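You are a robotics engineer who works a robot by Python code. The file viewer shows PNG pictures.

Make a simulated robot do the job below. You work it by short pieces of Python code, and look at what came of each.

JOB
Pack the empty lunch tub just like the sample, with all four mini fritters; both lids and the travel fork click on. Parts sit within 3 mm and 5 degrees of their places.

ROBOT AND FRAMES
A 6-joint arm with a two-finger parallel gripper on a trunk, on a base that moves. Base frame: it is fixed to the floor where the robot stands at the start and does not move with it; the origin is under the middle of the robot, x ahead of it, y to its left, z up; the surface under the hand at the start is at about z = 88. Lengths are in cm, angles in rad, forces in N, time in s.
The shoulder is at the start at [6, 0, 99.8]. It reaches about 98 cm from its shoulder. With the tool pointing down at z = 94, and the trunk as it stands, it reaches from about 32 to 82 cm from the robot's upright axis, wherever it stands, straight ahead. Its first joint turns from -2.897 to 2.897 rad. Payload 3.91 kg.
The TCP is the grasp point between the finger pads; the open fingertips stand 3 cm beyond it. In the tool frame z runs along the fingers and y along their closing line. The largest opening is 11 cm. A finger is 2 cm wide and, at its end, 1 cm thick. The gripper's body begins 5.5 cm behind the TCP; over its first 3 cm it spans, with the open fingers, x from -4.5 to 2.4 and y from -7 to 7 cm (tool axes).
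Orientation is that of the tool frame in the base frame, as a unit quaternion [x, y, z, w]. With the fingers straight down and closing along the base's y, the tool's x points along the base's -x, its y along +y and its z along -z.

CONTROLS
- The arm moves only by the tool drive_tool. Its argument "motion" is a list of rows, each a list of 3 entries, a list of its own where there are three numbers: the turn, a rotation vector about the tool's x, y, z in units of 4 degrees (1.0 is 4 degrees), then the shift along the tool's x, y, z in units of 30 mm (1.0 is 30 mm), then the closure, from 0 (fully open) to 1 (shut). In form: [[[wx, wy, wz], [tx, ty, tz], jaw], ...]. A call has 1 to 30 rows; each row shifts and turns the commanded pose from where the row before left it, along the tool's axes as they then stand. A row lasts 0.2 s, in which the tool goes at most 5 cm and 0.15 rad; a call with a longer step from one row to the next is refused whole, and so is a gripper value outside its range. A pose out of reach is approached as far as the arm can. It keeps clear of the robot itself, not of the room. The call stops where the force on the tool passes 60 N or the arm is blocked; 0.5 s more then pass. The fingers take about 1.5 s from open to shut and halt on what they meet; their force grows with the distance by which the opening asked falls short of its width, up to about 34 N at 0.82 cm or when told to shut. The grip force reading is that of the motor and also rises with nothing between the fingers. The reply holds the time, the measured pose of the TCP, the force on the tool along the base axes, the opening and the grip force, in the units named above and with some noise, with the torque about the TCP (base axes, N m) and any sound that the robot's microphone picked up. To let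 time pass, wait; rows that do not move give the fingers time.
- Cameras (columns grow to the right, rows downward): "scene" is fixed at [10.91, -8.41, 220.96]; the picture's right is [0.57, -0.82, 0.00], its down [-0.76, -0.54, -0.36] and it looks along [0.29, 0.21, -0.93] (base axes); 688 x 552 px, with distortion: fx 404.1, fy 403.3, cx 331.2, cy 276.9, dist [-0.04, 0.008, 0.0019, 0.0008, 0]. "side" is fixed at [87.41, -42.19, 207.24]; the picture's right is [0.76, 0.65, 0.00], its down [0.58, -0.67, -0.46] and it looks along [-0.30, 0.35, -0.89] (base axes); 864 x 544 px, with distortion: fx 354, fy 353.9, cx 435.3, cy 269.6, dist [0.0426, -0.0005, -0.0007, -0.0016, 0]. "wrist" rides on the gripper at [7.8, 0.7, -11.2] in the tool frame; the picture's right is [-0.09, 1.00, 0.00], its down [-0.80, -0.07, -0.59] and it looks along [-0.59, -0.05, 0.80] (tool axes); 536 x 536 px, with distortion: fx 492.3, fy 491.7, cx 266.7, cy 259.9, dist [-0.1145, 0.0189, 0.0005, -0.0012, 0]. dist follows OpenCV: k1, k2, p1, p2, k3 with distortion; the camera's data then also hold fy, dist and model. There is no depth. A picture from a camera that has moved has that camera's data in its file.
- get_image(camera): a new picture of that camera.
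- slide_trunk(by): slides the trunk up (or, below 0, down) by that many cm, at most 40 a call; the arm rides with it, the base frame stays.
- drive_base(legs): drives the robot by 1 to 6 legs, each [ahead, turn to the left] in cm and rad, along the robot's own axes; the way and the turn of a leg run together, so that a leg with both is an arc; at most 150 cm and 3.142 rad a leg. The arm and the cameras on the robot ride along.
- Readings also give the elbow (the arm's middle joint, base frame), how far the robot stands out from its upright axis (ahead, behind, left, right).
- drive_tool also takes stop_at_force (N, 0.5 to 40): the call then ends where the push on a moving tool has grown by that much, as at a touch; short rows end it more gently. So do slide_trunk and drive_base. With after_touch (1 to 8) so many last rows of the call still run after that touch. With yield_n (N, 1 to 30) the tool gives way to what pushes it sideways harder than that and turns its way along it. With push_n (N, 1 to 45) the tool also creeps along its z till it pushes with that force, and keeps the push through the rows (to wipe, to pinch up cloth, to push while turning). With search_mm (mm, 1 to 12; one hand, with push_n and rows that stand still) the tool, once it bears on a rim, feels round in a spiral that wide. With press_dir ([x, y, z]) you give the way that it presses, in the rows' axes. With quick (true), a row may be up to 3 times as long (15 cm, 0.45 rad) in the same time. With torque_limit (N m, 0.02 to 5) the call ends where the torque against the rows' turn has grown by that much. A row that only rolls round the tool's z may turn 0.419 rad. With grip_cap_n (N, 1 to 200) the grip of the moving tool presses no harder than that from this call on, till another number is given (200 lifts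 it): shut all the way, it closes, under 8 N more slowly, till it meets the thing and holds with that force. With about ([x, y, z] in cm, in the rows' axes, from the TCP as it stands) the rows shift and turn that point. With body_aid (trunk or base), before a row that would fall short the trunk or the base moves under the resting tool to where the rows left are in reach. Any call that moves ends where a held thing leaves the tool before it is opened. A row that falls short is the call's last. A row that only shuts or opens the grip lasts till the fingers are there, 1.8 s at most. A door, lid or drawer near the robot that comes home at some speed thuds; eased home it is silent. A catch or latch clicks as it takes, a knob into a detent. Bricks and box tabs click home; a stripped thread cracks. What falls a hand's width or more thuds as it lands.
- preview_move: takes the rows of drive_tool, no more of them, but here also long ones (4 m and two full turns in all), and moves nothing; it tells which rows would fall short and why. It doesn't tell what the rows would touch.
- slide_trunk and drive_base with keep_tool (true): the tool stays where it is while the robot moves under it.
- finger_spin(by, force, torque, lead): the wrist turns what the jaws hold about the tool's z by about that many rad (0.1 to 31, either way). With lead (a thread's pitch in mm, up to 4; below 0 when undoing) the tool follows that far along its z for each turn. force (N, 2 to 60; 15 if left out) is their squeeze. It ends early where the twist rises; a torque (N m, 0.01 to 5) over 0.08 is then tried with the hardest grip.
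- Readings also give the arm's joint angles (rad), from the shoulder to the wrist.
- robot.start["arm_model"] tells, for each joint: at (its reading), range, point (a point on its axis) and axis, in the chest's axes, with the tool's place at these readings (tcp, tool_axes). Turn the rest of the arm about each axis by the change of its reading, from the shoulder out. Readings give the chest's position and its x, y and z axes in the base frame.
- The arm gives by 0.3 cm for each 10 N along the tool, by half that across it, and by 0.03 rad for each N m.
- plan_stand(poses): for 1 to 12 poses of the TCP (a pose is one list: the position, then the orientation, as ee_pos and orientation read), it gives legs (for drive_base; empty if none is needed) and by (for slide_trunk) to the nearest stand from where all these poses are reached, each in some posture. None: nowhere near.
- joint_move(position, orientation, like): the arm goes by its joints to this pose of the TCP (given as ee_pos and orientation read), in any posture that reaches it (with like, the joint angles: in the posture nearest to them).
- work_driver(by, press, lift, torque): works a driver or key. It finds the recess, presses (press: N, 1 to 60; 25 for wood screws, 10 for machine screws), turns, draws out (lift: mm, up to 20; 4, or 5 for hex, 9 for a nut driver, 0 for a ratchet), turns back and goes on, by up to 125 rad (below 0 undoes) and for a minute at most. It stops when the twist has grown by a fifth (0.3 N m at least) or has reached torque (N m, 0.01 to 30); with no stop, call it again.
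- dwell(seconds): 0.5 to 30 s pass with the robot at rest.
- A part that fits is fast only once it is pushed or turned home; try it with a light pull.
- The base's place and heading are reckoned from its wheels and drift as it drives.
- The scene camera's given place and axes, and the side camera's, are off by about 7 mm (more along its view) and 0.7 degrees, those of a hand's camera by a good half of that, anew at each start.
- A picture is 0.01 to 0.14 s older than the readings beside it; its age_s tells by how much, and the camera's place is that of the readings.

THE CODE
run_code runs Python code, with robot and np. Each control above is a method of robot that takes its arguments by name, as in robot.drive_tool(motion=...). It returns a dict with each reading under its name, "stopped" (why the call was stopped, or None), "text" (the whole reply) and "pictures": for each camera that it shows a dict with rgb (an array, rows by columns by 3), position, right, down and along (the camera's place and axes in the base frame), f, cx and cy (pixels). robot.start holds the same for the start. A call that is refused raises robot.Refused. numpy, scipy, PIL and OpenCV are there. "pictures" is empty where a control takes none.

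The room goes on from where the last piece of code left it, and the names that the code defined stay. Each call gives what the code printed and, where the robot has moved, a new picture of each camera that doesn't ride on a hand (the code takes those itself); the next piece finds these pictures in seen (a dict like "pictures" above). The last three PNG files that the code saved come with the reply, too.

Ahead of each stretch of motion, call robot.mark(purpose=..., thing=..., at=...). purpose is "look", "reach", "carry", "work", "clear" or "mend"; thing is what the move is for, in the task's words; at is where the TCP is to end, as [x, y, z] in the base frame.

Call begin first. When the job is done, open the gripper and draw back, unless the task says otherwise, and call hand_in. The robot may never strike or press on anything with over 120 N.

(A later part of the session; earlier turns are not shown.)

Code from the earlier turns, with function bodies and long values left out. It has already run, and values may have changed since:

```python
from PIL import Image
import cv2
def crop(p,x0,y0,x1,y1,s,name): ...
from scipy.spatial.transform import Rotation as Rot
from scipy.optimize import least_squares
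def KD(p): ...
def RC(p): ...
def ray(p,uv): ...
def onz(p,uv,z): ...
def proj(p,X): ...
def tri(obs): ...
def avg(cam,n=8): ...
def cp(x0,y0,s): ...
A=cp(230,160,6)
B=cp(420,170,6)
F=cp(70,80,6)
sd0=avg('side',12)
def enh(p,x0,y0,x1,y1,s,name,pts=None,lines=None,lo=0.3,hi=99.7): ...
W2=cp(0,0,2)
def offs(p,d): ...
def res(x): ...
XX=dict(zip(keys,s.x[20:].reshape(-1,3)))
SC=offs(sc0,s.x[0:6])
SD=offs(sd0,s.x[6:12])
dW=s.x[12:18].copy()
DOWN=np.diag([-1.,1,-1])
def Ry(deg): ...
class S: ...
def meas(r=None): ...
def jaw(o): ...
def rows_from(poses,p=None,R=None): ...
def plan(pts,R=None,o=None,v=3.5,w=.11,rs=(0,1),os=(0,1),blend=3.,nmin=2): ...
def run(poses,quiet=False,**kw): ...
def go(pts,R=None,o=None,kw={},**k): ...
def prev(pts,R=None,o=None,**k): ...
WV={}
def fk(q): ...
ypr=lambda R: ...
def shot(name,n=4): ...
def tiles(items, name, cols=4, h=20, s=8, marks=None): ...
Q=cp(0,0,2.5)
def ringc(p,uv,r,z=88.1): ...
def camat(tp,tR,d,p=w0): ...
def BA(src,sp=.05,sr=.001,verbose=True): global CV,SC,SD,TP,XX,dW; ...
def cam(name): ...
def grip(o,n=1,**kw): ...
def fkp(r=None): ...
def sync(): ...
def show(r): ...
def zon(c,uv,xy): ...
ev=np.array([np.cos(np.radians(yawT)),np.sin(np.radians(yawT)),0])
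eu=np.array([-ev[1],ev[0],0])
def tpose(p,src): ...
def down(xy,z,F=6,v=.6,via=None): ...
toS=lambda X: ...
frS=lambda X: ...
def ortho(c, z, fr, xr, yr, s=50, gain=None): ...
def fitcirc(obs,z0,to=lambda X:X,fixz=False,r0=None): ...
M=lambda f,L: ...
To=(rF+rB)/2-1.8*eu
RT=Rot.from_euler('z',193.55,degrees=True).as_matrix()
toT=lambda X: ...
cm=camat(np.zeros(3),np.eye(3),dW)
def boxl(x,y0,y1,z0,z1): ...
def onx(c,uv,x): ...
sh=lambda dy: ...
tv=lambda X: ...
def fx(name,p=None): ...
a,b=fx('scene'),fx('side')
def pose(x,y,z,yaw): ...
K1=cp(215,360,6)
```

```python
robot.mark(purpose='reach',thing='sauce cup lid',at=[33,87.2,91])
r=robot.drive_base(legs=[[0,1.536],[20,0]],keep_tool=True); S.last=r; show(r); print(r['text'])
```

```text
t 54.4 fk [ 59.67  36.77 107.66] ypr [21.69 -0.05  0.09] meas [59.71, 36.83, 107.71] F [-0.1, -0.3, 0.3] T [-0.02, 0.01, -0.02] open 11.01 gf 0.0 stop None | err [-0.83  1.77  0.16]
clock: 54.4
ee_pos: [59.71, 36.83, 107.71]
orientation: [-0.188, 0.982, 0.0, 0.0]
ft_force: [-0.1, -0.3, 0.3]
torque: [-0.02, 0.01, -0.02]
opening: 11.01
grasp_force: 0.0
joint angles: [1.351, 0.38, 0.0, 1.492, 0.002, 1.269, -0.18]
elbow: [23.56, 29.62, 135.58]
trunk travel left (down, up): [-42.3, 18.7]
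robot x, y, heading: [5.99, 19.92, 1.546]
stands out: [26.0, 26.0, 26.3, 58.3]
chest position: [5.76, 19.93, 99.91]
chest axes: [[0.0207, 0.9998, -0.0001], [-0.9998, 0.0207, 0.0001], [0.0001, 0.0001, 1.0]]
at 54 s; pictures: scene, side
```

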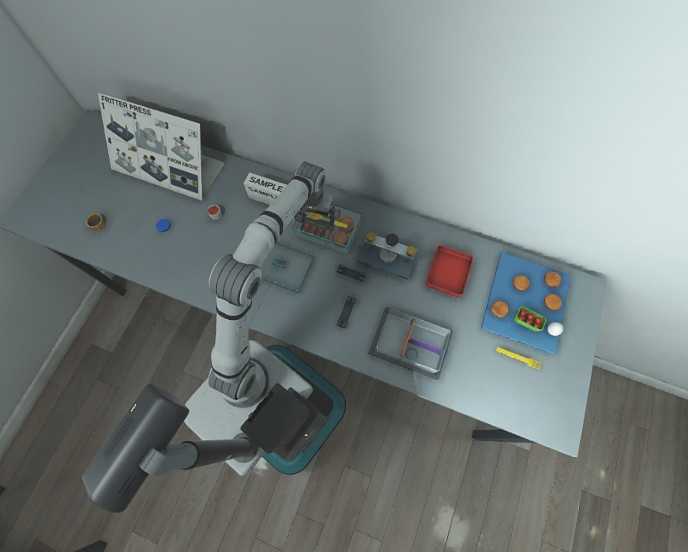

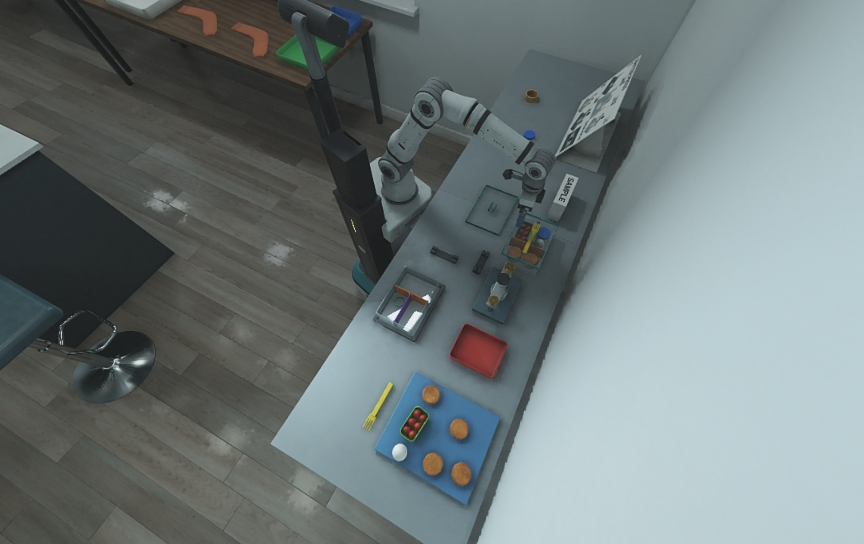

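```python
fk_odo=fkp
WR=np.eye(3);Wt=np.zeros(3)
def fkp(r=None):
    r=r or S.last; a,b=fk_odo(r); R_,t_=r.get('_W',(WR,Wt)); return R_@a+t_,R_@b
for p in WV.values():
    if 'r' in p: p['r']['_W']=(np.eye(3),np.zeros(3))
sync()
p=shot('b0'); c=cam('b0')
def track(c_new,c_old,X,h=14,srch=25,s=None):
    # warp the old view onto the plane through X, seen from the new view, and match
    uv=proj(c_new,X); u0=np.round(uv).astype(int)
    g=np.stack(np.meshgrid(np.arange(-h,h+1)+u0[0],np.arange(-h,h+1)+u0[1]),-1).reshape(-1,2)
    m=proj(c_old,onz(c_new,g,X[2])).reshape(2*h+1,2*h+1,2).astype(np.float32)
    t=cv2.remap(c_old['rgbf'].astype(np.float32),m[...,0],m[...,1],cv2.INTER_CUBIC,borderMode=cv2.BORDER_REPLICATE)
    n=h+srch; im=cv2.copyMakeBorder(c_new['rgbf'].astype(np.float32),n,n,n,n,cv2.BORDER_REPLICATE)[u0[1]:u0[1]+2*n+1,u0[0]:u0[0]+2*n+1]
    R=cv2.matchTemplate(im,t,cv2.TM_CCOEFF_NORMED); j,i=np.unravel_index(R[1:-1,1:-1].argmax(),(R.shape[0]-2,R.shape[1]-2)); j+=1;i+=1
    f=lambda a,b,c:(a-c)/(2*(a-2*b+c))
    return uv+[i-srch+f(*R[j,i-1:i+2]),j-srch+f(*R[j-1:j+2,i])],R[j,i]
def reloc(name,pts,apply=True,sy=.05):
    global WR,Wt
    p=WV[name]; tp,tR=fkp(p['r']); X=np.array([a for a,b in pts]);U=np.array([b for a,b in pts])
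    mk=lambda x:camat(tp+x[:3],Rot.from_rotvec(x[3:]).as_matrix()@tR,dW,p)
    s=least_squares(lambda x:np.r_[((proj(mk(x),X)-U)/.5).ravel(),x[2]/.07,x[3:5]/.001,x[5]/sy],np.zeros(6),loss='soft_l1'); x=s.x
    print('reloc d',x[:3],'deg',np.degrees(x[3:]),'res',(proj(mk(x),X)-U).round(1).tolist()); CV[name]=mk(x)
    if apply:
        Rz=Rot.from_rotvec([0,0,x[5]]).as_matrix(); t=tp+[x[0],x[1],0]-Rz@tp
        for q in WV.values():
            if 'r' in q and q['r'] is not p['r']: q['r'].setdefault('_W',(WR,Wt))
        WR,Wt=Rz@WR,Rz@Wt+t; S.p=Rz@S.p+t; S.R=Rz@S.R
    return x
pts=[]
for k in ['S_fr','S_fl','S_bl','fe_f','c_fr','c_bl','t_f','so_b','sp_l']:
    uv=proj(c,XX[k])
    if uv.min()>0 and uv.max()<535:
        q,sc_=track(c,CV['s2'],XX[k],srch=40); print(k,uv,q,sc_)
        if sc_>.9: pts.append((XX[k],q))
reloc('b0',pts); print(WR,Wt,S.p,ypr(S.R))
```

```text
b0 mount [  8.063   0.805 -11.08 ] cam ypr [21.615  0.042 -0.049]
S_fl [409.44  102.221] [438.482  89.773] 0.9919479
S_bl [361.127 317.922] [388.802 310.82 ] 0.9943529
fe_f [ 61.524 211.882] [ 93.213 208.699] 0.9036776
c_fr [152.995 217.194] [180.826 212.29 ] 0.98899597
c_bl [234.506 249.323] [263.234 242.985] 0.9856982
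t_f [331.533 211.184] [359.855 202.662] 0.9727271
so_b [174.612 290.918] [200.445 287.874] 0.9879064
sp_l [361.999 216.64 ] [389.665 207.59 ] 0.981835
reloc d [ 0.789 -1.211  0.007] deg [-0.013  0.009 -1.595] res [[0.0, 0.2], [-0.1, -0.2], [-5.0, 0.5], [0.4, -0.1], [-0.0, 0.1], [0.2, -0.2], [0.1, -0.5], [-0.0, 0.1]]
[[ 1.     0.028  0.   ]
 [-0.028  1.     0.   ]
 [ 0.     0.     1.   ]] [-0.211  0.464  0.   ] [ 60.462  35.559 107.659] [20.092 -0.051  0.094]
at 54 s; pictures: none, as the robot has not moved
```

```python
for n,a,b in [('br',F(793,722),(556,159)),('tr',F(779,260),(615,118)),('tl',F(168,77),(641,55))]:
    X,e=tri([(SC,a),(SD,b)]); print(n,X,tv(X),e)
print('sign',[ (tri([(SC,a),(SD,b)])[0]) for a,b in [(A(82,137),B(877,24)),(A(322,217),B(801,193)),(A(355,152),B(880,217))]])
print(tv([47.9,73.75,91]),tv([33,87.2,88]))
enh(fx('side'),490,130,590,230,9,'a.png'); enh(sd0,505,80,645,190,8,'b.png')
```

```text
br [50.059 83.614 86.55 ] [68.256 69.557 86.55 ] [[-0.2, -0.3], [-0.3, 0.2]]
tr [ 64.21   86.196 114.116] [ 82.619  68.752 114.116] [[-0.1, -0.2], [-0.1, 0.1]]
tl [ 53.978 126.896 113.869] [ 82.208 110.716 113.869] [[0.1, 0.2], [0.2, -0.1]]
sign [array([60.809, 68.182, 97.69 ]), array([64.661, 52.765, 97.722]), array([69.453, 54.052, 97.861])]
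[63.847 60.474 91.   ] [52.513 77.04  88.   ]
at 54 s; pictures: a.png, b.png
```

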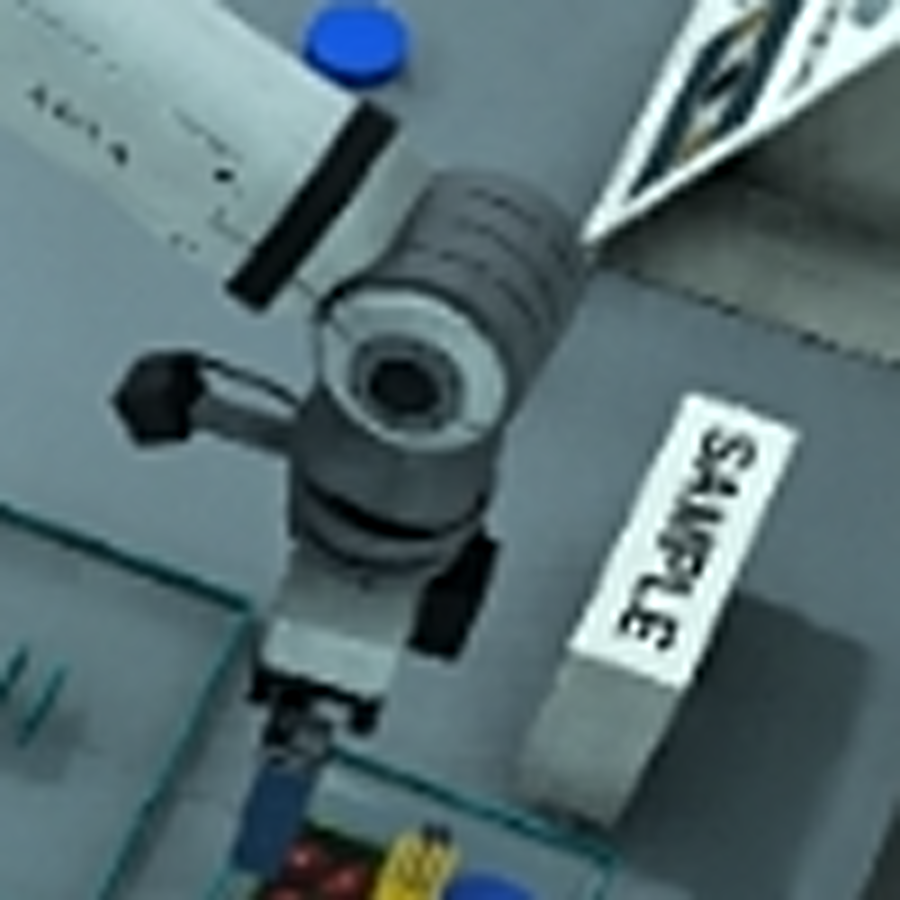

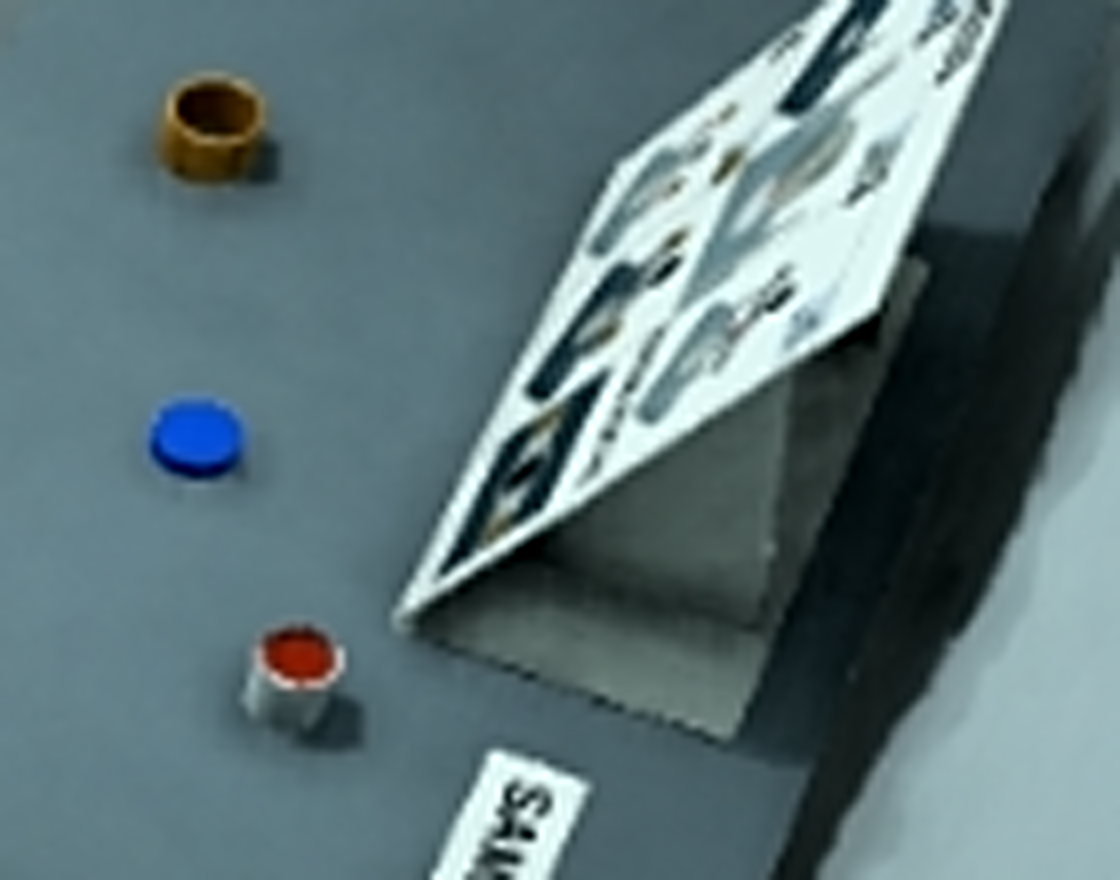

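```python
r=go([[44,68,101]],Ry(57),o=7.5,v=4.2)
p=shot('c1'); enh(p,0,0,536,400,2.5,'a.png')
r=go([[33,87.2,97]],Ry(57))
p=shot('c2'); enh(p,0,0,536,400,2.5,'b.png')
```

```text
t 57.2 fk [ 44.05  68.02 101.04] ypr [56.91  0.29  0.15] meas [42.42, 68.8, 100.97] F [-0.7, 0.6, 0.4] T [0.01, 0.0, 0.0] open 7.49 gf 0.0 stop None | err [0.05 0.02 0.04]
c1 mount [  7.952   0.868 -11.16 ] cam ypr [58.495  0.216  0.063]
t 59.1 fk [32.98 87.19 96.9 ] ypr [56.85  0.28  0.05] meas [30.6, 87.66, 96.88] F [0.2, 0.3, 0.5] T [-0.01, -0.01, 0.02] open 7.49 gf 0.0 stop None | err [-0.02 -0.01 -0.1 ]
c2 mount [  7.982   0.802 -11.1  ] cam ypr [58.54   0.229 -0.061]
at 59 s; pictures: scene, side, a.png, b.png
```

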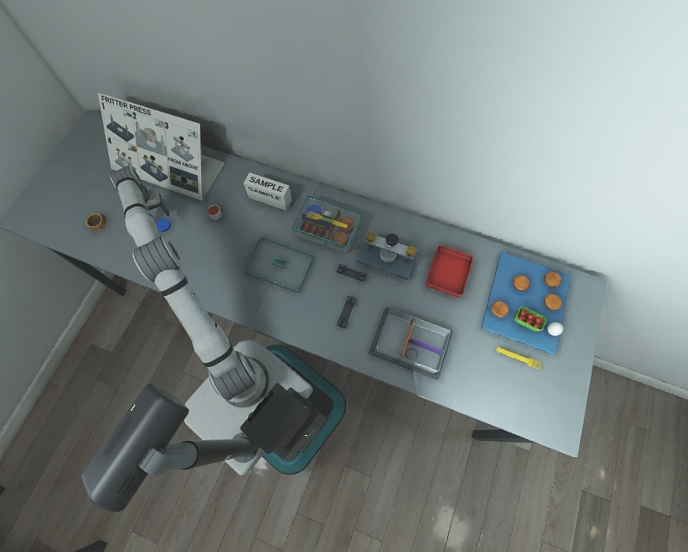

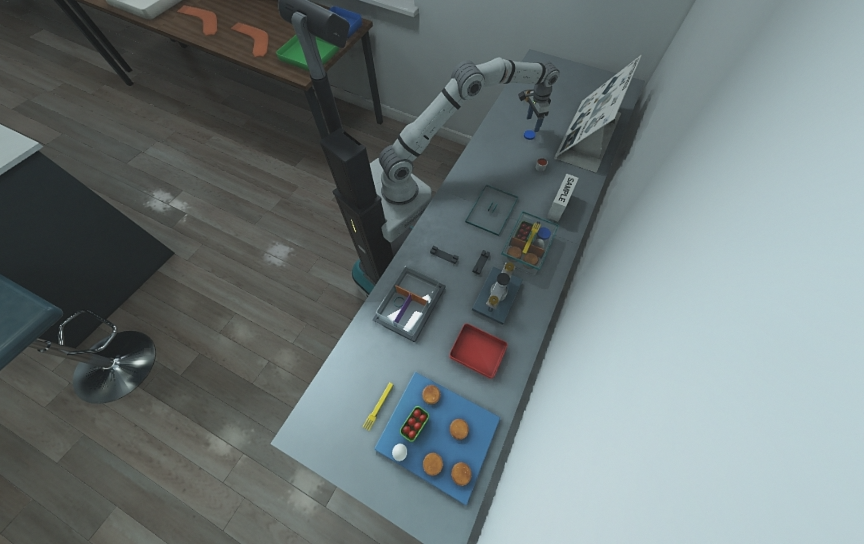

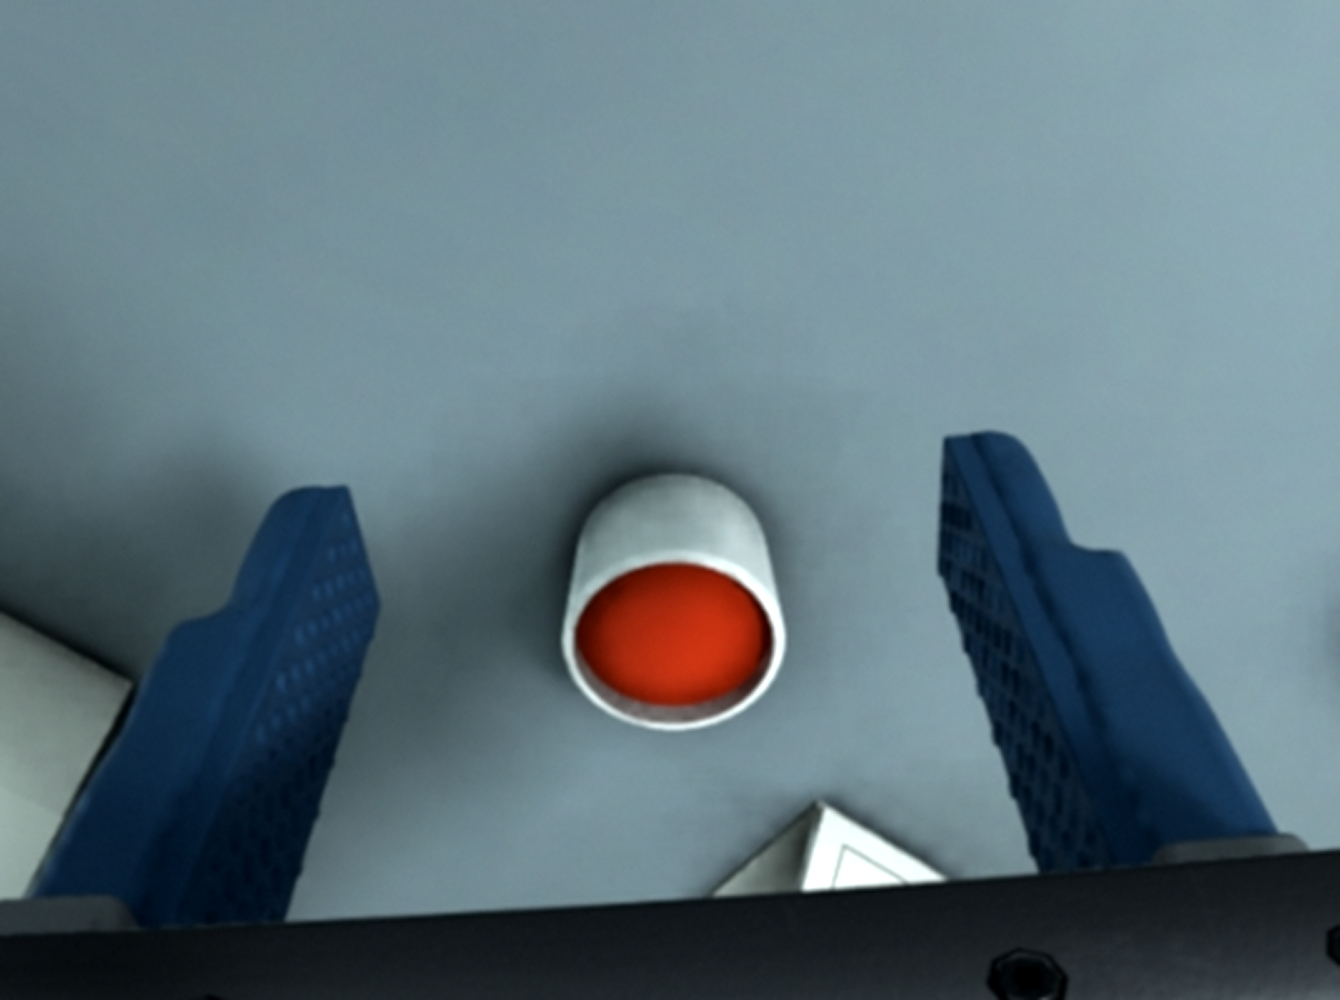

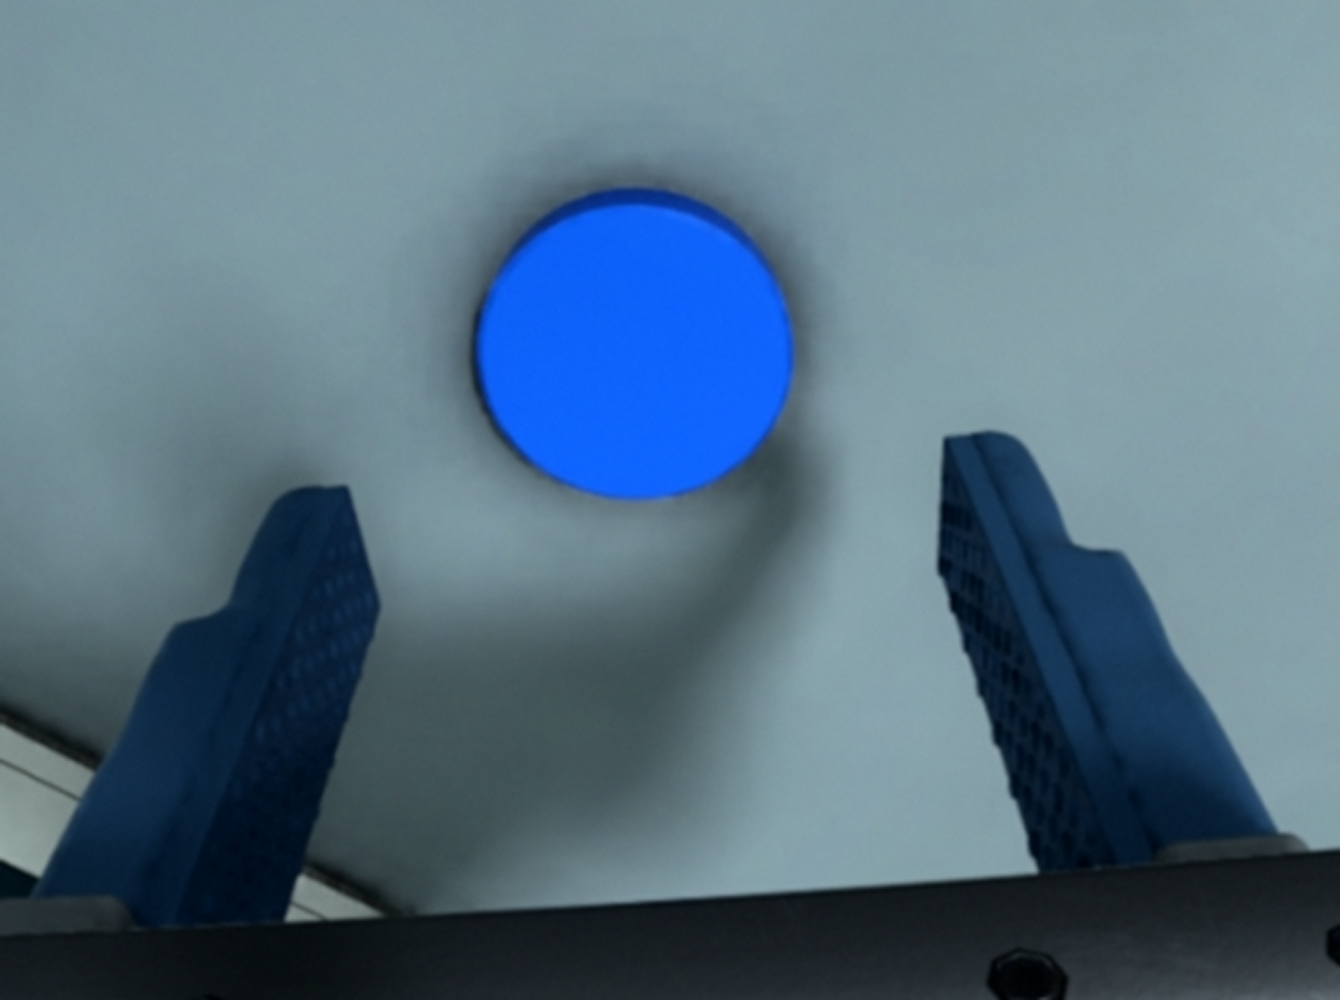

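```python
from scipy.ndimage import map_coordinates,gaussian_filter
from scipy.spatial import ConvexHull
def circ(x,y,z,r,a0=0,a1=360,n=72):
    t=np.radians(np.linspace(a0,a1,n,endpoint=False)); return np.c_[x+r*np.cos(t),y+r*np.sin(t),z+0*t]
def edges(c,uv,nr,k,chan=None):
    im=c['rgbf'] if chan is None else chan(c['rgbf'])[...,None]; t=np.arange(-k-1,k+1.01,.25)
    Pp=uv[:,None]+nr[:,None]*t[None,:,None]
    v=np.stack([map_coordinates(im[...,j],[Pp[...,1],Pp[...,0]],order=3,mode='nearest') for j in range(im.shape[2])],-1)
    g=np.linalg.norm(v[:,4:]-v[:,:-4],axis=-1); tt=t[2:-2]; i=g.argmax(1)
    ok=(i>0)&(i<len(tt)-1)&(uv.min(1)>3)&(uv[:,0]<im.shape[1]-4)
    return uv+nr*tt[i][:,None],ok
def fingermask(c):
    m=np.zeros((536,536),np.uint8)
    if 'open' not in c: return None
    o=c['open']/2
    for sy in(1,-1):
        for t,z0,z1 in((1.1,3.05,0),(1.5,.2,-5)):
            q=proj(cm,[[sx,sy*y,z] for sx in(1,-1) for y in(o-.05,o+t) for z in(z0,z1)]); cv2.fillConvexPoly(m,cv2.convexHull(q.astype(np.int32)),1)
    cv2.fillConvexPoly(m,np.array([[0,371],[536,338],[536,536],[0,536]],np.int32),1)
    return cv2.dilate(m,np.ones((7,7),np.uint8))
def hullpts(uv,n=80):
    h=uv[ConvexHull(uv).vertices]; h=np.r_[h,h[:1]]; d=np.r_[0,np.cumsum(np.linalg.norm(np.diff(h,axis=0),axis=1))]
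    s=np.linspace(0,d[-1],n,endpoint=False); q=np.c_[np.interp(s,d,h[:,0]),np.interp(s,d,h[:,1])]
    t=np.roll(q,-1,0)-np.roll(q,1,0); nr=np.c_[t[:,1],-t[:,0]]; return q,nr/np.linalg.norm(nr,axis=1)[:,None]
def fitsil(terms,x0,prior,ks=(7,4,2.5),name=None,pad=12,zoom=None):
    # terms: (camera, model(x)->3D points whose convex outline is seen, keep(uv,normal)->mask or None, channel or None)
    x=np.array(x0,float)
    for k in ks:
        D=[]
        for c,f,keep,ch in terms:
            q,nr=hullpts(proj(c,f(x))); e,ok=edges(c,q,nr,k if 'open' in c else min(k,2),ch); m=fingermask(c)
            if m is not None: qi=np.clip(q.round().astype(int),0,535); ok&=m[qi[:,1],qi[:,0]]==0
            if keep is not None: ok&=keep(q,nr)
            D.append((e[ok],nr[ok]))
        def res(x): return np.concatenate([((proj(c,f(x))@nr.T).max(0)-(e*nr).sum(1))/.4 for (c,f,_,_),(e,nr) in zip(terms,D)])
        def rr(x): r=res(x); return np.r_[np.sign(r)*np.sqrt(np.log1p(r*r)),prior(x)]
        s=least_squares(lambda x:np.r_[res(x),prior(x)],x) if k==ks[0] else None
        s=least_squares(rr,s.x if s is not None else x); x=s.x
    print('fit',x,'med px',np.median(abs(res(x)))*.4,'n',[len(e) for e,_ in D])
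    if name:
        ims=[]
        for (c,f,_,_),(e,nr) in zip(terms,D):
            q,_=hullpts(proj(c,f(x))); h=int(np.ptp(q,axis=0).max()/2+pad); m=(q.min(0)+q.max(0))/2; a0=int(np.clip(m[0]-h,0,c['rgb'].shape[1]-2*h));b0=int(np.clip(m[1]-h,0,c['rgb'].shape[0]-2*h))
            ims.append(cv2.resize(enh(c,a0,b0,a0+2*h,b0+2*h,480/(2*h),None,lines=[np.r_[q,q[:1]]]),(480,480)))
        Image.fromarray(np.hstack(ims)).save(name)
    return x
cyl=lambda x:np.r_[circ(x[0],x[1],x[2],x[4]),circ(x[0],x[1],x[3],x[4])]
top=lambda x:circ(x[0],x[1],x[3],x[4])
print([XX[k][2] for k in ['ps0','os0','pressbase','ribE1b']])
c1,c2=cam('c1'),cam('c2')
cup=fitsil([(c1,cyl,None,None)],[*onz(c1,Q(674,638),91.6)[:2],87.87,91.6,2.2],lambda x:[(x[2]-87.87)/.01],name='a.png')
bl=fitsil([(c2,cyl,None,None)],[*onz(c2,Q(635,352),88.7)[:2],87.87,88.7,2.6],lambda x:[(x[2]-87.87)/.01],name='b.png')
```

```text
[np.float64(87.87460612576938), np.float64(87.87081462293443), np.float64(87.69530055771015), np.float64(88.22139695907593)]
fit [47.972 73.73  87.87  91.155  2.183] med px 0.25744959642995013 n [79]
fit [33.109 86.963 87.87  88.786  2.584] med px 0.18284502568282335 n [76]
at 59 s; pictures: a.png, b.png
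```

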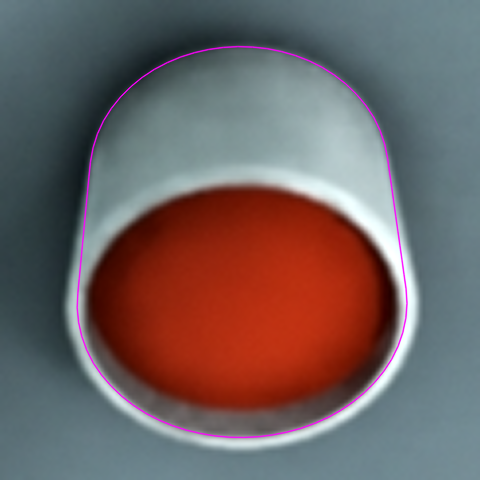

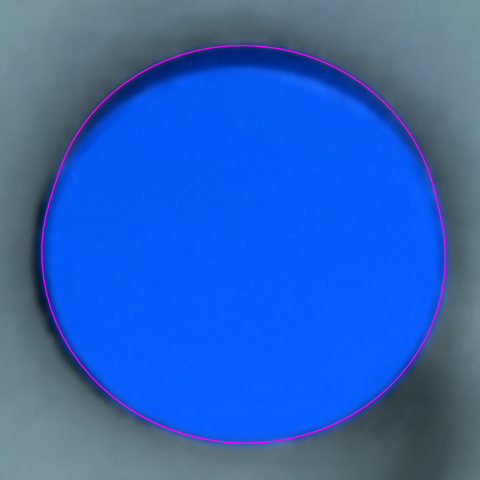

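```python
lev=c1['rgbf'][300,270,1]
cup=fitsil([(c1,cyl,lambda q,n:q[:,1]>245,lambda a:np.maximum(a[...,1],lev)),(c1,cyl,lambda q,n:q[:,1]<225,None)],[47.97,73.73,87.87,91.6,2.25],lambda x:[(x[2]-87.87)/.01],ks=(1.5,1.2),name='a.png')
for z in (91.5,91.7,91.9): print(fitcirc([(c1,M(Q,[(562,635),(786,638),(674,730),(600,703),(750,703),(674,548),(600,577),(750,578)]))],z,fixz=True))
print(fitcirc([(c1,M(Q,[(670,473),(610,492),(730,491),(585,525),(760,527)]))],87.87,fixz=True))
```

```text
fit [47.978 73.748 87.87  91.386  2.197] med px 0.15268360652203228 n [21, 30]
(array([47.839, 73.586, 91.5  ,  2.261]), np.float64(0.042))
(array([47.751, 73.468, 91.7  ,  2.239]), np.float64(0.042))
(array([47.663, 73.351, 91.9  ,  2.216]), np.float64(0.041))
(array([47.92 , 73.661, 87.87 ,  2.125]), np.float64(0.011))
at 59 s; pictures: a.png
```

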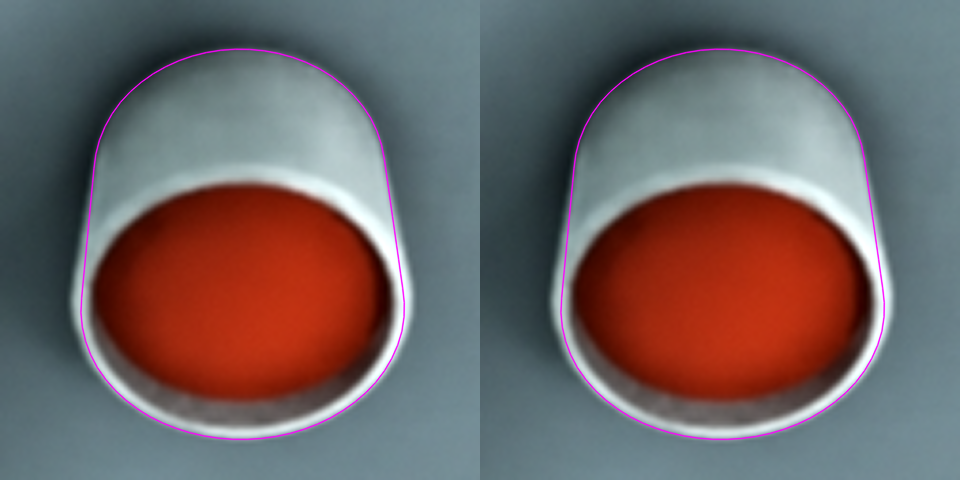

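```python
S.R=Rot.from_euler('ZYX',[56.9,.26,.08],degrees=True).as_matrix()@DOWN
def mark(purpose,thing,at): robot.mark(purpose=purpose,thing=thing,at=[round(float(a),1) for a in at])
mark('reach','sauce cup lid',[33.1,87,91.1])
r=go([[bl[0],bl[1],94],[bl[0],bl[1],91.15]],Ry(57),o=6.3,v=1.5,kw=dict(stop_at_force=8))
p=shot('c3'); x=fitsil([(c2,cyl,None,None),(cam('c3'),cyl,None,None)],bl,lambda x:[(x[2]-87.87)/.2],name='a.png')
tp,tR=fkp(); print(tR.T@([x[0],x[1],x[3]]-tp))
```

```text
t 62.0 fk [33.26 86.95 90.98] ypr [56.85  0.14 -0.03] meas [30.85, 87.39, 91.03] F [0.1, 0.5, 0.0] T [0.02, -0.01, -0.02] open 6.28 gf 0.0 stop None | err [ 0.15 -0.01 -0.17]
c3 mount [  7.91    0.802 -11.195] cam ypr [58.498  0.077 -0.092]
fit [33.184 87.047 88.524 88.524  2.621] med px 0.23986803466455342 n [80, 80]
[-0.044  0.114  2.453]
at 62 s; pictures: scene, side, a.png
```

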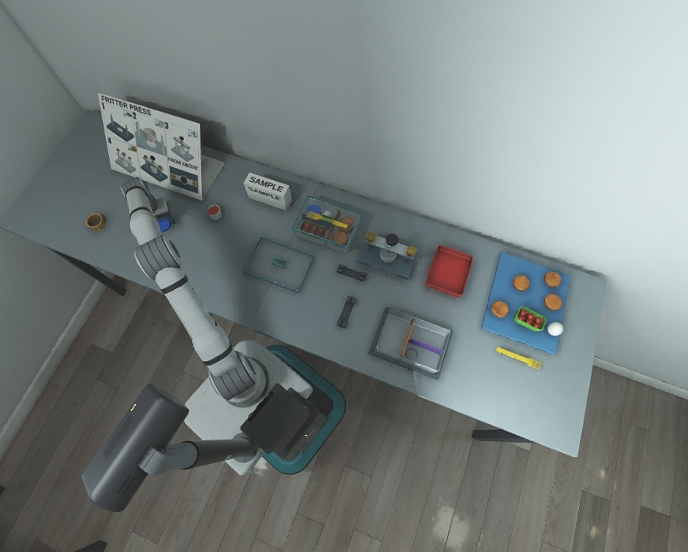

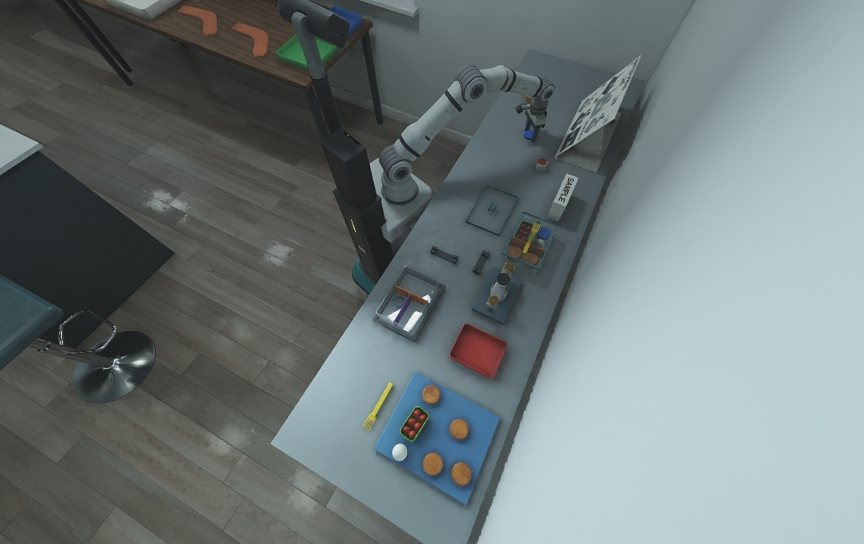

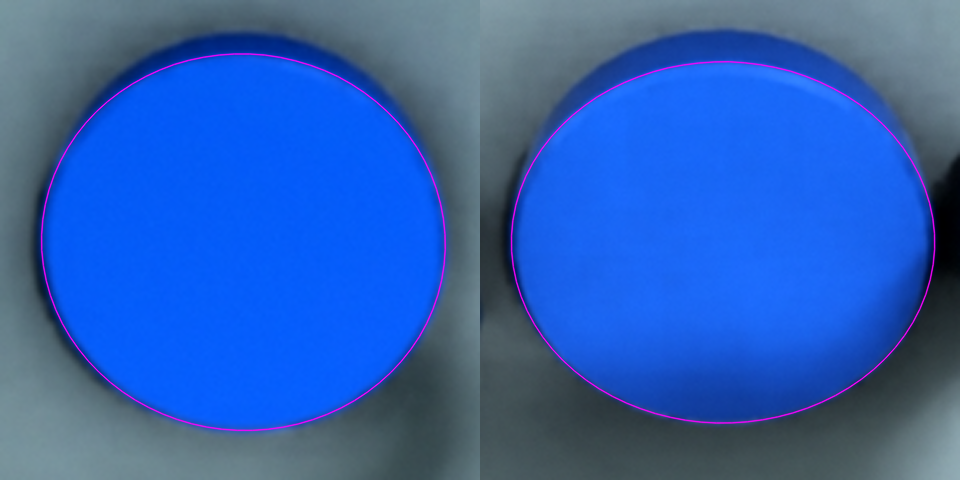

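```python
blue=lambda a:np.clip((a[...,2]-a[...,0])/(a[...,2]+8),.2,.6)
x=fitsil([(c2,cyl,None,blue),(cam('c3'),cyl,None,blue)],bl,lambda x:[(x[2]-87.87)/.2],name='a.png'); print(tR.T@([x[0],x[1],x[3]]-tp))
r=grip(0)
if 4.7<r['opening']<5.3:
    mark('carry','sauce cup lid',[47.9,73.7,94])
    r=go([[bl[0],bl[1],97.5],[47.92,73.67,97.5],[47.92,73.67,95.8]],v=3)
    p=shot('c4'); enh(p,100,50,440,330,3.5,'b.png')
```

```text
fit [33.211 87.073 87.589 88.47   2.655] med px 0.23651505948432572 n [80, 80]
[-0.081  0.106  2.507]
t 62.9 fk [33.19 87.05 91.21] ypr [56.92 -0.47 -0.19] meas [30.92, 87.46, 91.14] F [-0.5, -0.6, 0.2] T [0.01, -0.03, 0.03] open 5.06 gf 33.4 stop None | err [0.08 0.09 0.06]
    mean force [0.11, 0.15, 0.25]
t 65.5 fk [47.94 73.67 95.58] ypr [57.05 -0.23 -0.2 ] meas [46.05, 74.65, 95.68] F [-0.2, 0.0, 0.2] T [0.0, 0.01, -0.01] open 5.06 gf 33.3 stop None | err [ 0.02 -0.   -0.22]
c4 mount [  7.963   0.717 -11.074] cam ypr [58.55  -0.263 -0.334]
at 66 s; pictures: scene, side, a.png, b.png
```

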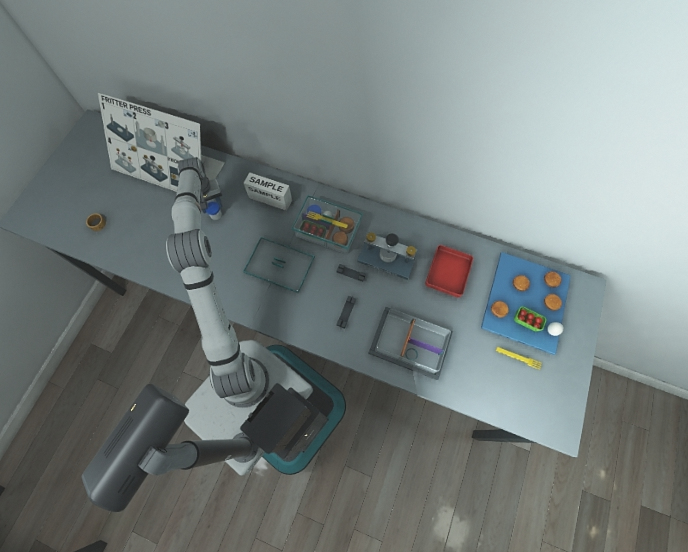

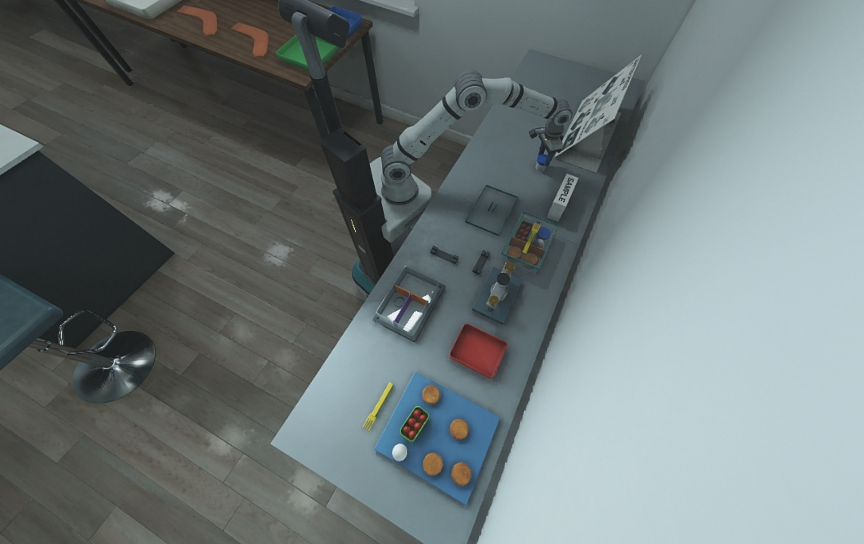

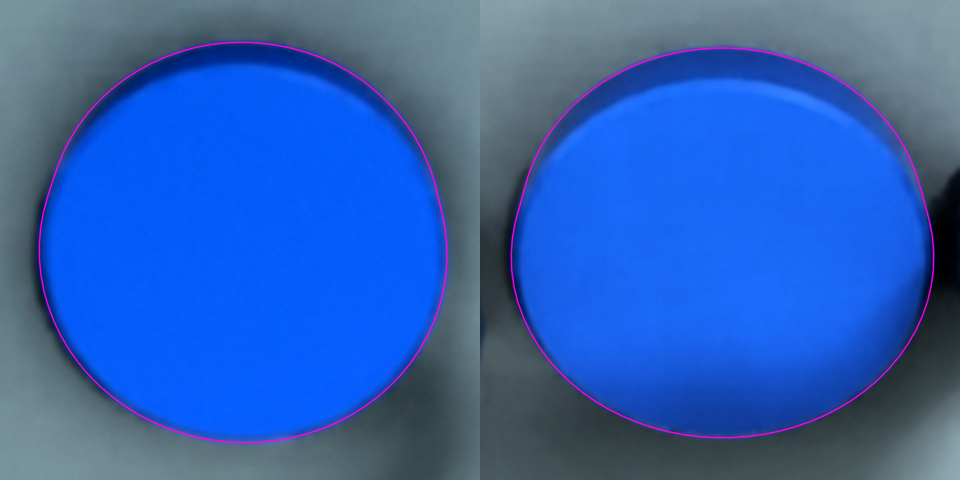

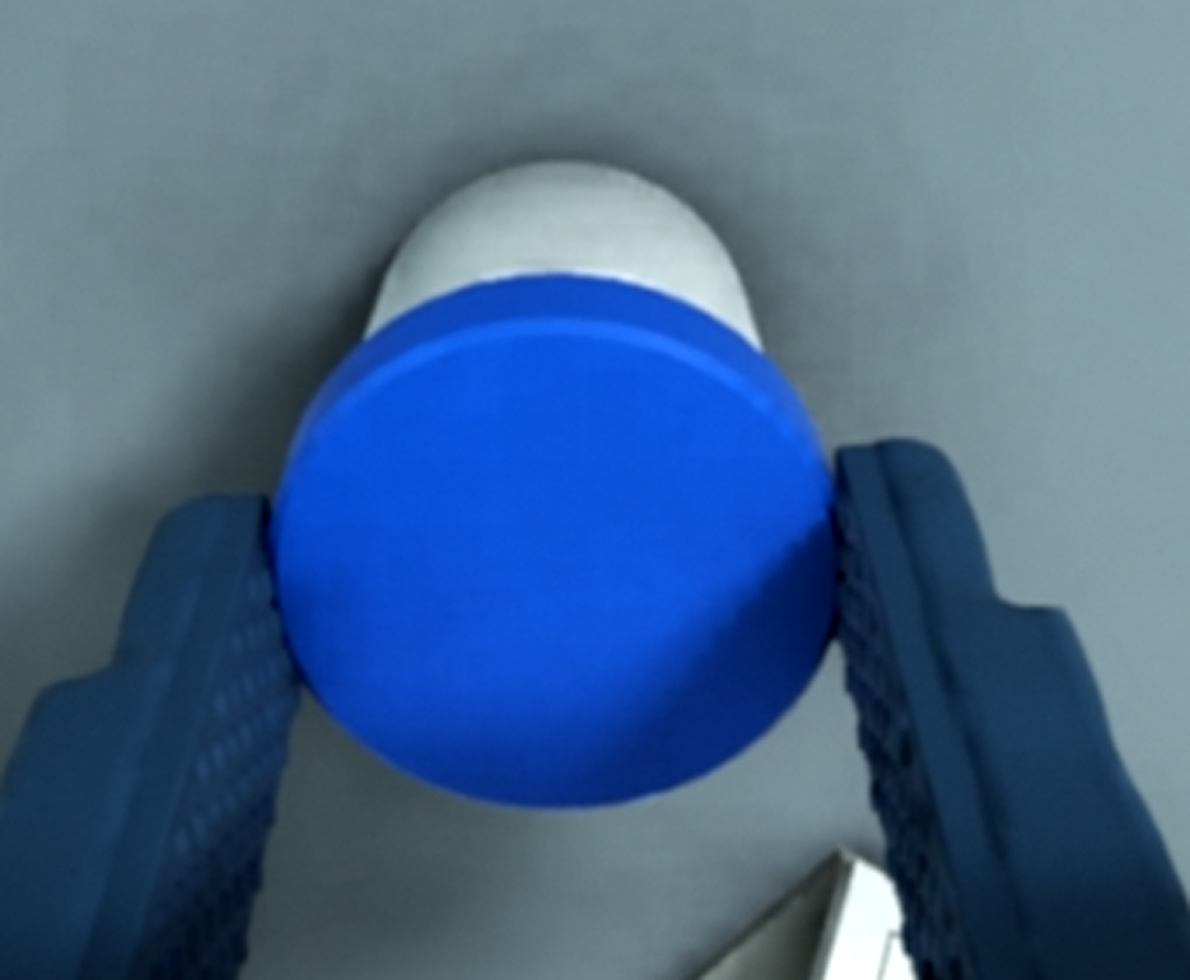

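```python
def camtool(name): return camat(np.zeros(3),np.eye(3),dW,WV[name])
ct=camtool('c4'); c4=cam('c4')
chroma=lambda a:np.minimum(a[...,2]-a[...,0],85)
x=fitsil([(c2,cyl,None,chroma),(cam('c3'),cyl,None,chroma)],[33.17,87.02,87.75,88.65,2.6],lambda x:[(x[2]-87.87)/.2],ks=(2.5,2))
xl=fitsil([(ct,cyl,None,chroma)],[0,0,3.5,2.6,2.6],lambda x:[(x[4]-2.6)/.005],ks=(4,2.5),name='a.png')
xt=fitsil([(ct,top,None,None)],xl,lambda x:[(x[4]-2.58)/.005,x[2]-3.5],ks=(3,2))
def ttop(x): return (circ(0,0,0,2.58)@Rot.from_rotvec([x[3],x[4],0]).as_matrix().T)+x[:3]
fitsil([(ct,ttop,None,None)],[xt[0],xt[1],xt[3],0,0],lambda x:[0],ks=(2,2))
fitsil([(camtool('c3'),ttop,None,None)],[0,.1,2.35,0,0],lambda x:[0],ks=(3,2))
C4=cp(100,50,3.5)
for z in (87.7,87.87):
    a=fitcirc([(c4,M(C4,[(565,158),(490,176),(425,220),(390,275),(640,178),(705,228),(740,285)]))],z,fixz=True,r0=2.15);b=fitcirc([(c1,M(Q,[(670,473),(610,492),(730,491),(585,525),(760,527)]))],z,fixz=True,r0=2.15)
    tp,tR=fkp(); print(a,b,tR.T@(a[0][:3]-tp))
print(tri([(c1,Q(819,802)),(c4,C4(843,849))]))
print('lid world',tp+tR@[xl[0],xl[1],xl[2]])
```

```text
fit [33.205 87.071 87.52  88.479  2.626] med px 0.19878305114275463 n [76, 77]
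fit [ 0.086 -0.008  3.266  2.418  2.6  ] med px 0.21580953593818464 n [58]
fit [ 0.083 -0.006  3.5    2.394  2.58 ] med px 0.2012523677815068 n [56]
fit [ 0.133 -0.002  2.305 -0.     0.014] med px 0.12917149875070777 n [54]
fit [ 0.099  0.124  2.221 -0.005 -0.001] med px 0.22475550389683008 n [76]
(array([47.949, 73.696, 87.7  ,  2.15 ]), np.float64(0.019)) (array([47.992, 73.756, 87.7  ,  2.15 ]), np.float64(0.011)) [0.    0.031 7.879]
(array([47.917, 73.657, 87.87 ,  2.15 ]), np.float64(0.022)) (array([47.941, 73.686, 87.87 ,  2.15 ]), np.float64(0.013)) [0.051 0.036 7.709]
(array([49.041, 81.08 , 89.208]), [[-0.6, -0.3], [0.8, 0.4]])
lid world [47.912 73.596 92.312]
at 66 s; pictures: a.png
```

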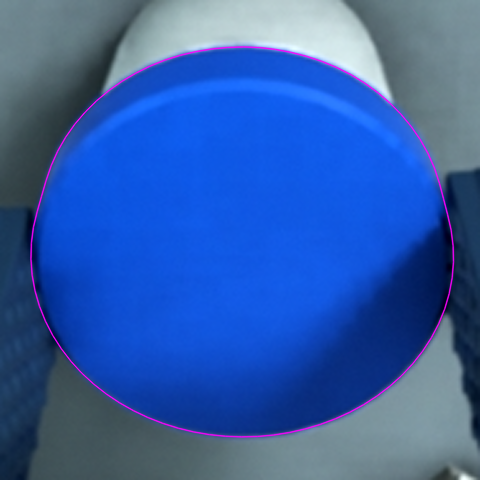

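```python
S.R=Rot.from_euler('ZYX',[57.0,-.2,-.17],degrees=True).as_matrix()@DOWN
def down(xy,z,F=6,v=.6,via=None,R=None):
    R=S.R.copy() if R is None else R
    r=go(([via] if via is not None else [])+[[xy[0],xy[1],z]],R,v=v,blend=.2,rs=(0,.3),kw=dict(stop_at_force=F))
    if r['stopped']: S.p=np.array([xy[0],xy[1],fkp()[0][2]-.05]); S.R=R
    return r
mark('work','sauce cup lid',[47.9,73.7,94])
r=down([47.95,73.76],93.3,F=15,v=.25,via=[47.95,73.76,95.3],R=Ry(57))
print(r['text'])
p=shot('c5'); enh(p,100,50,440,330,2.5,'b.png')
```

```text
t 68.1 fk [47.83 73.83 93.92] ypr [56.94 -0.17  0.07] meas [46.11, 74.67, 93.98] F [-2.0, -0.1, 13.3] T [-0.01, 0.05, 0.01] open 5.06 gf 33.5 stop None | err [-0.12  0.07  0.62]
    heard snap
clock: 68.1
ee_pos: [46.11, 74.67, 93.98]
orientation: [-0.488, 0.873, 0.001, 0.002]
ft_force: [-2.0, -0.1, 13.3]
torque: [-0.01, 0.05, 0.01]
opening: 5.06
grasp_force: 33.5
joint angles: [0.663, 0.698, 0.0, 1.351, 0.002, 1.091, -0.14]
elbow: [24.36, 47.94, 128.15]
joints allow a turn about the tool's z of: [3.142, -2.793]
trunk travel left (down, up): [-42.3, 18.7]
robot x, y, heading: [6.02, 19.92, 1.541]
stands out: [61.3, 26.0, 26.3, 44.9]
chest position: [5.62, 19.86, 99.92]
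chest axes: [[0.0253, 0.9997, 0.0008], [-0.9997, 0.0253, -0.0008], [-0.0008, -0.0008, 1.0]]
heard: snap
c5 mount [  7.958   0.86  -11.236] cam ypr [58.532 -0.23  -0.002]
at 68 s; pictures: scene, side, b.png
```

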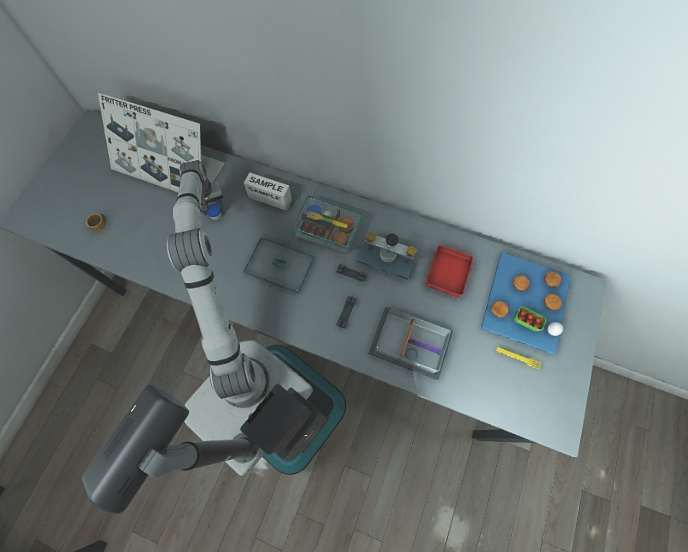

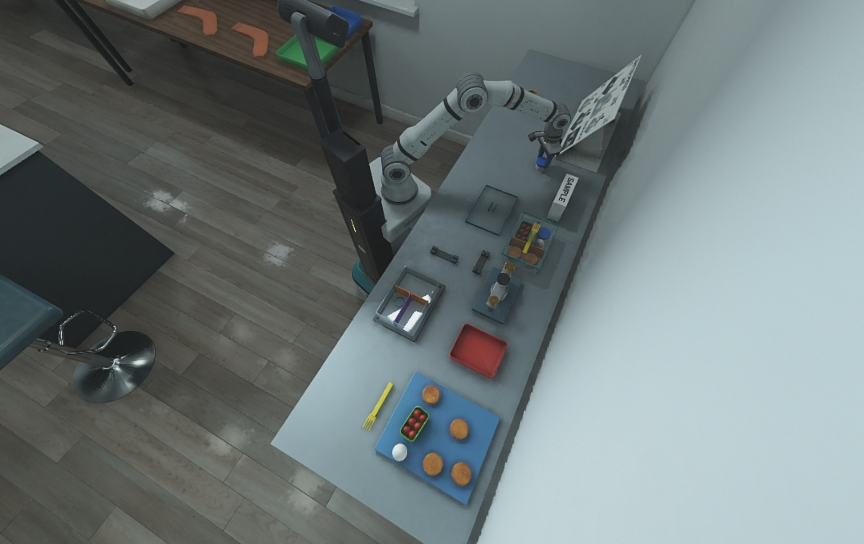

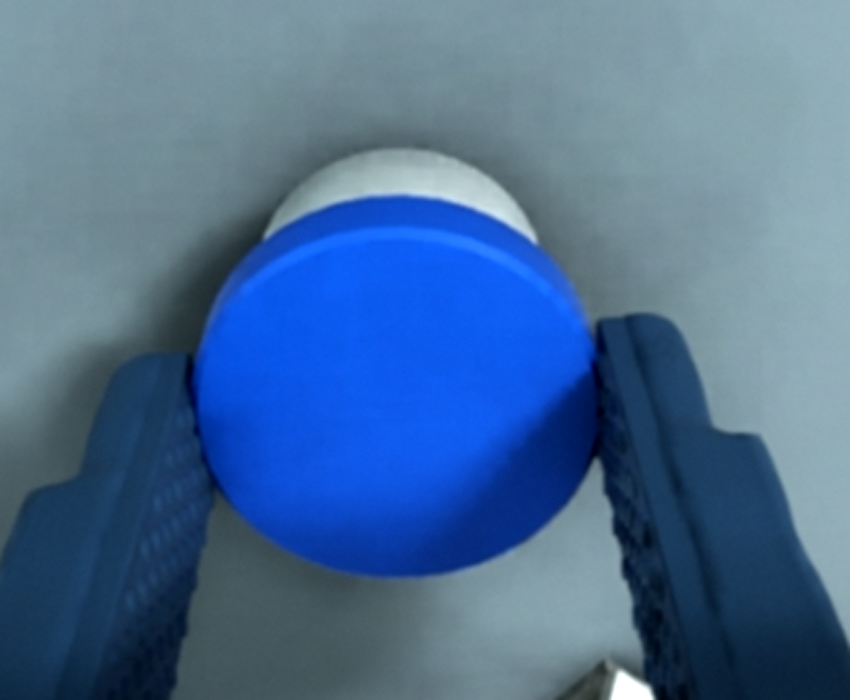

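```python
frT=lambda X:np.array(X,float)@RT.T+To
cupT=frT([3.465,6.66,94.3]); print(cupT)
mark('carry','sauce cup',cupT)
r=go([[47.95,73.76,96]],v=.8)
p=shot('c6'); enh(p,100,50,440,330,2.5,'b.png')
for yw in (56.5,-29.5):
    print(robot.preview_move(motion=rows_from([(np.array([47,70,104]),Ry(57),0),(np.array([48,26,104]),Ry(30),0),(cupT+[0,0,8],Ry(yw),0),(cupT,Ry(yw),0)]))['text'])
```

```text
[ 46.491 -19.001  94.3  ]
t 69.4 fk [48.05 73.7  95.85] ypr [56.88  0.21  0.02] meas [46.0, 74.56, 95.85] F [-0.5, -0.3, -0.3] T [0.01, 0.0, 0.0] open 5.06 gf 33.3 stop None | err [ 0.1  -0.06 -0.15]
c6 mount [  7.818   0.742 -11.085] cam ypr [58.438  0.196 -0.092]
every row is in reach
every row is in reach
at 69 s; pictures: scene, side, b.png
```

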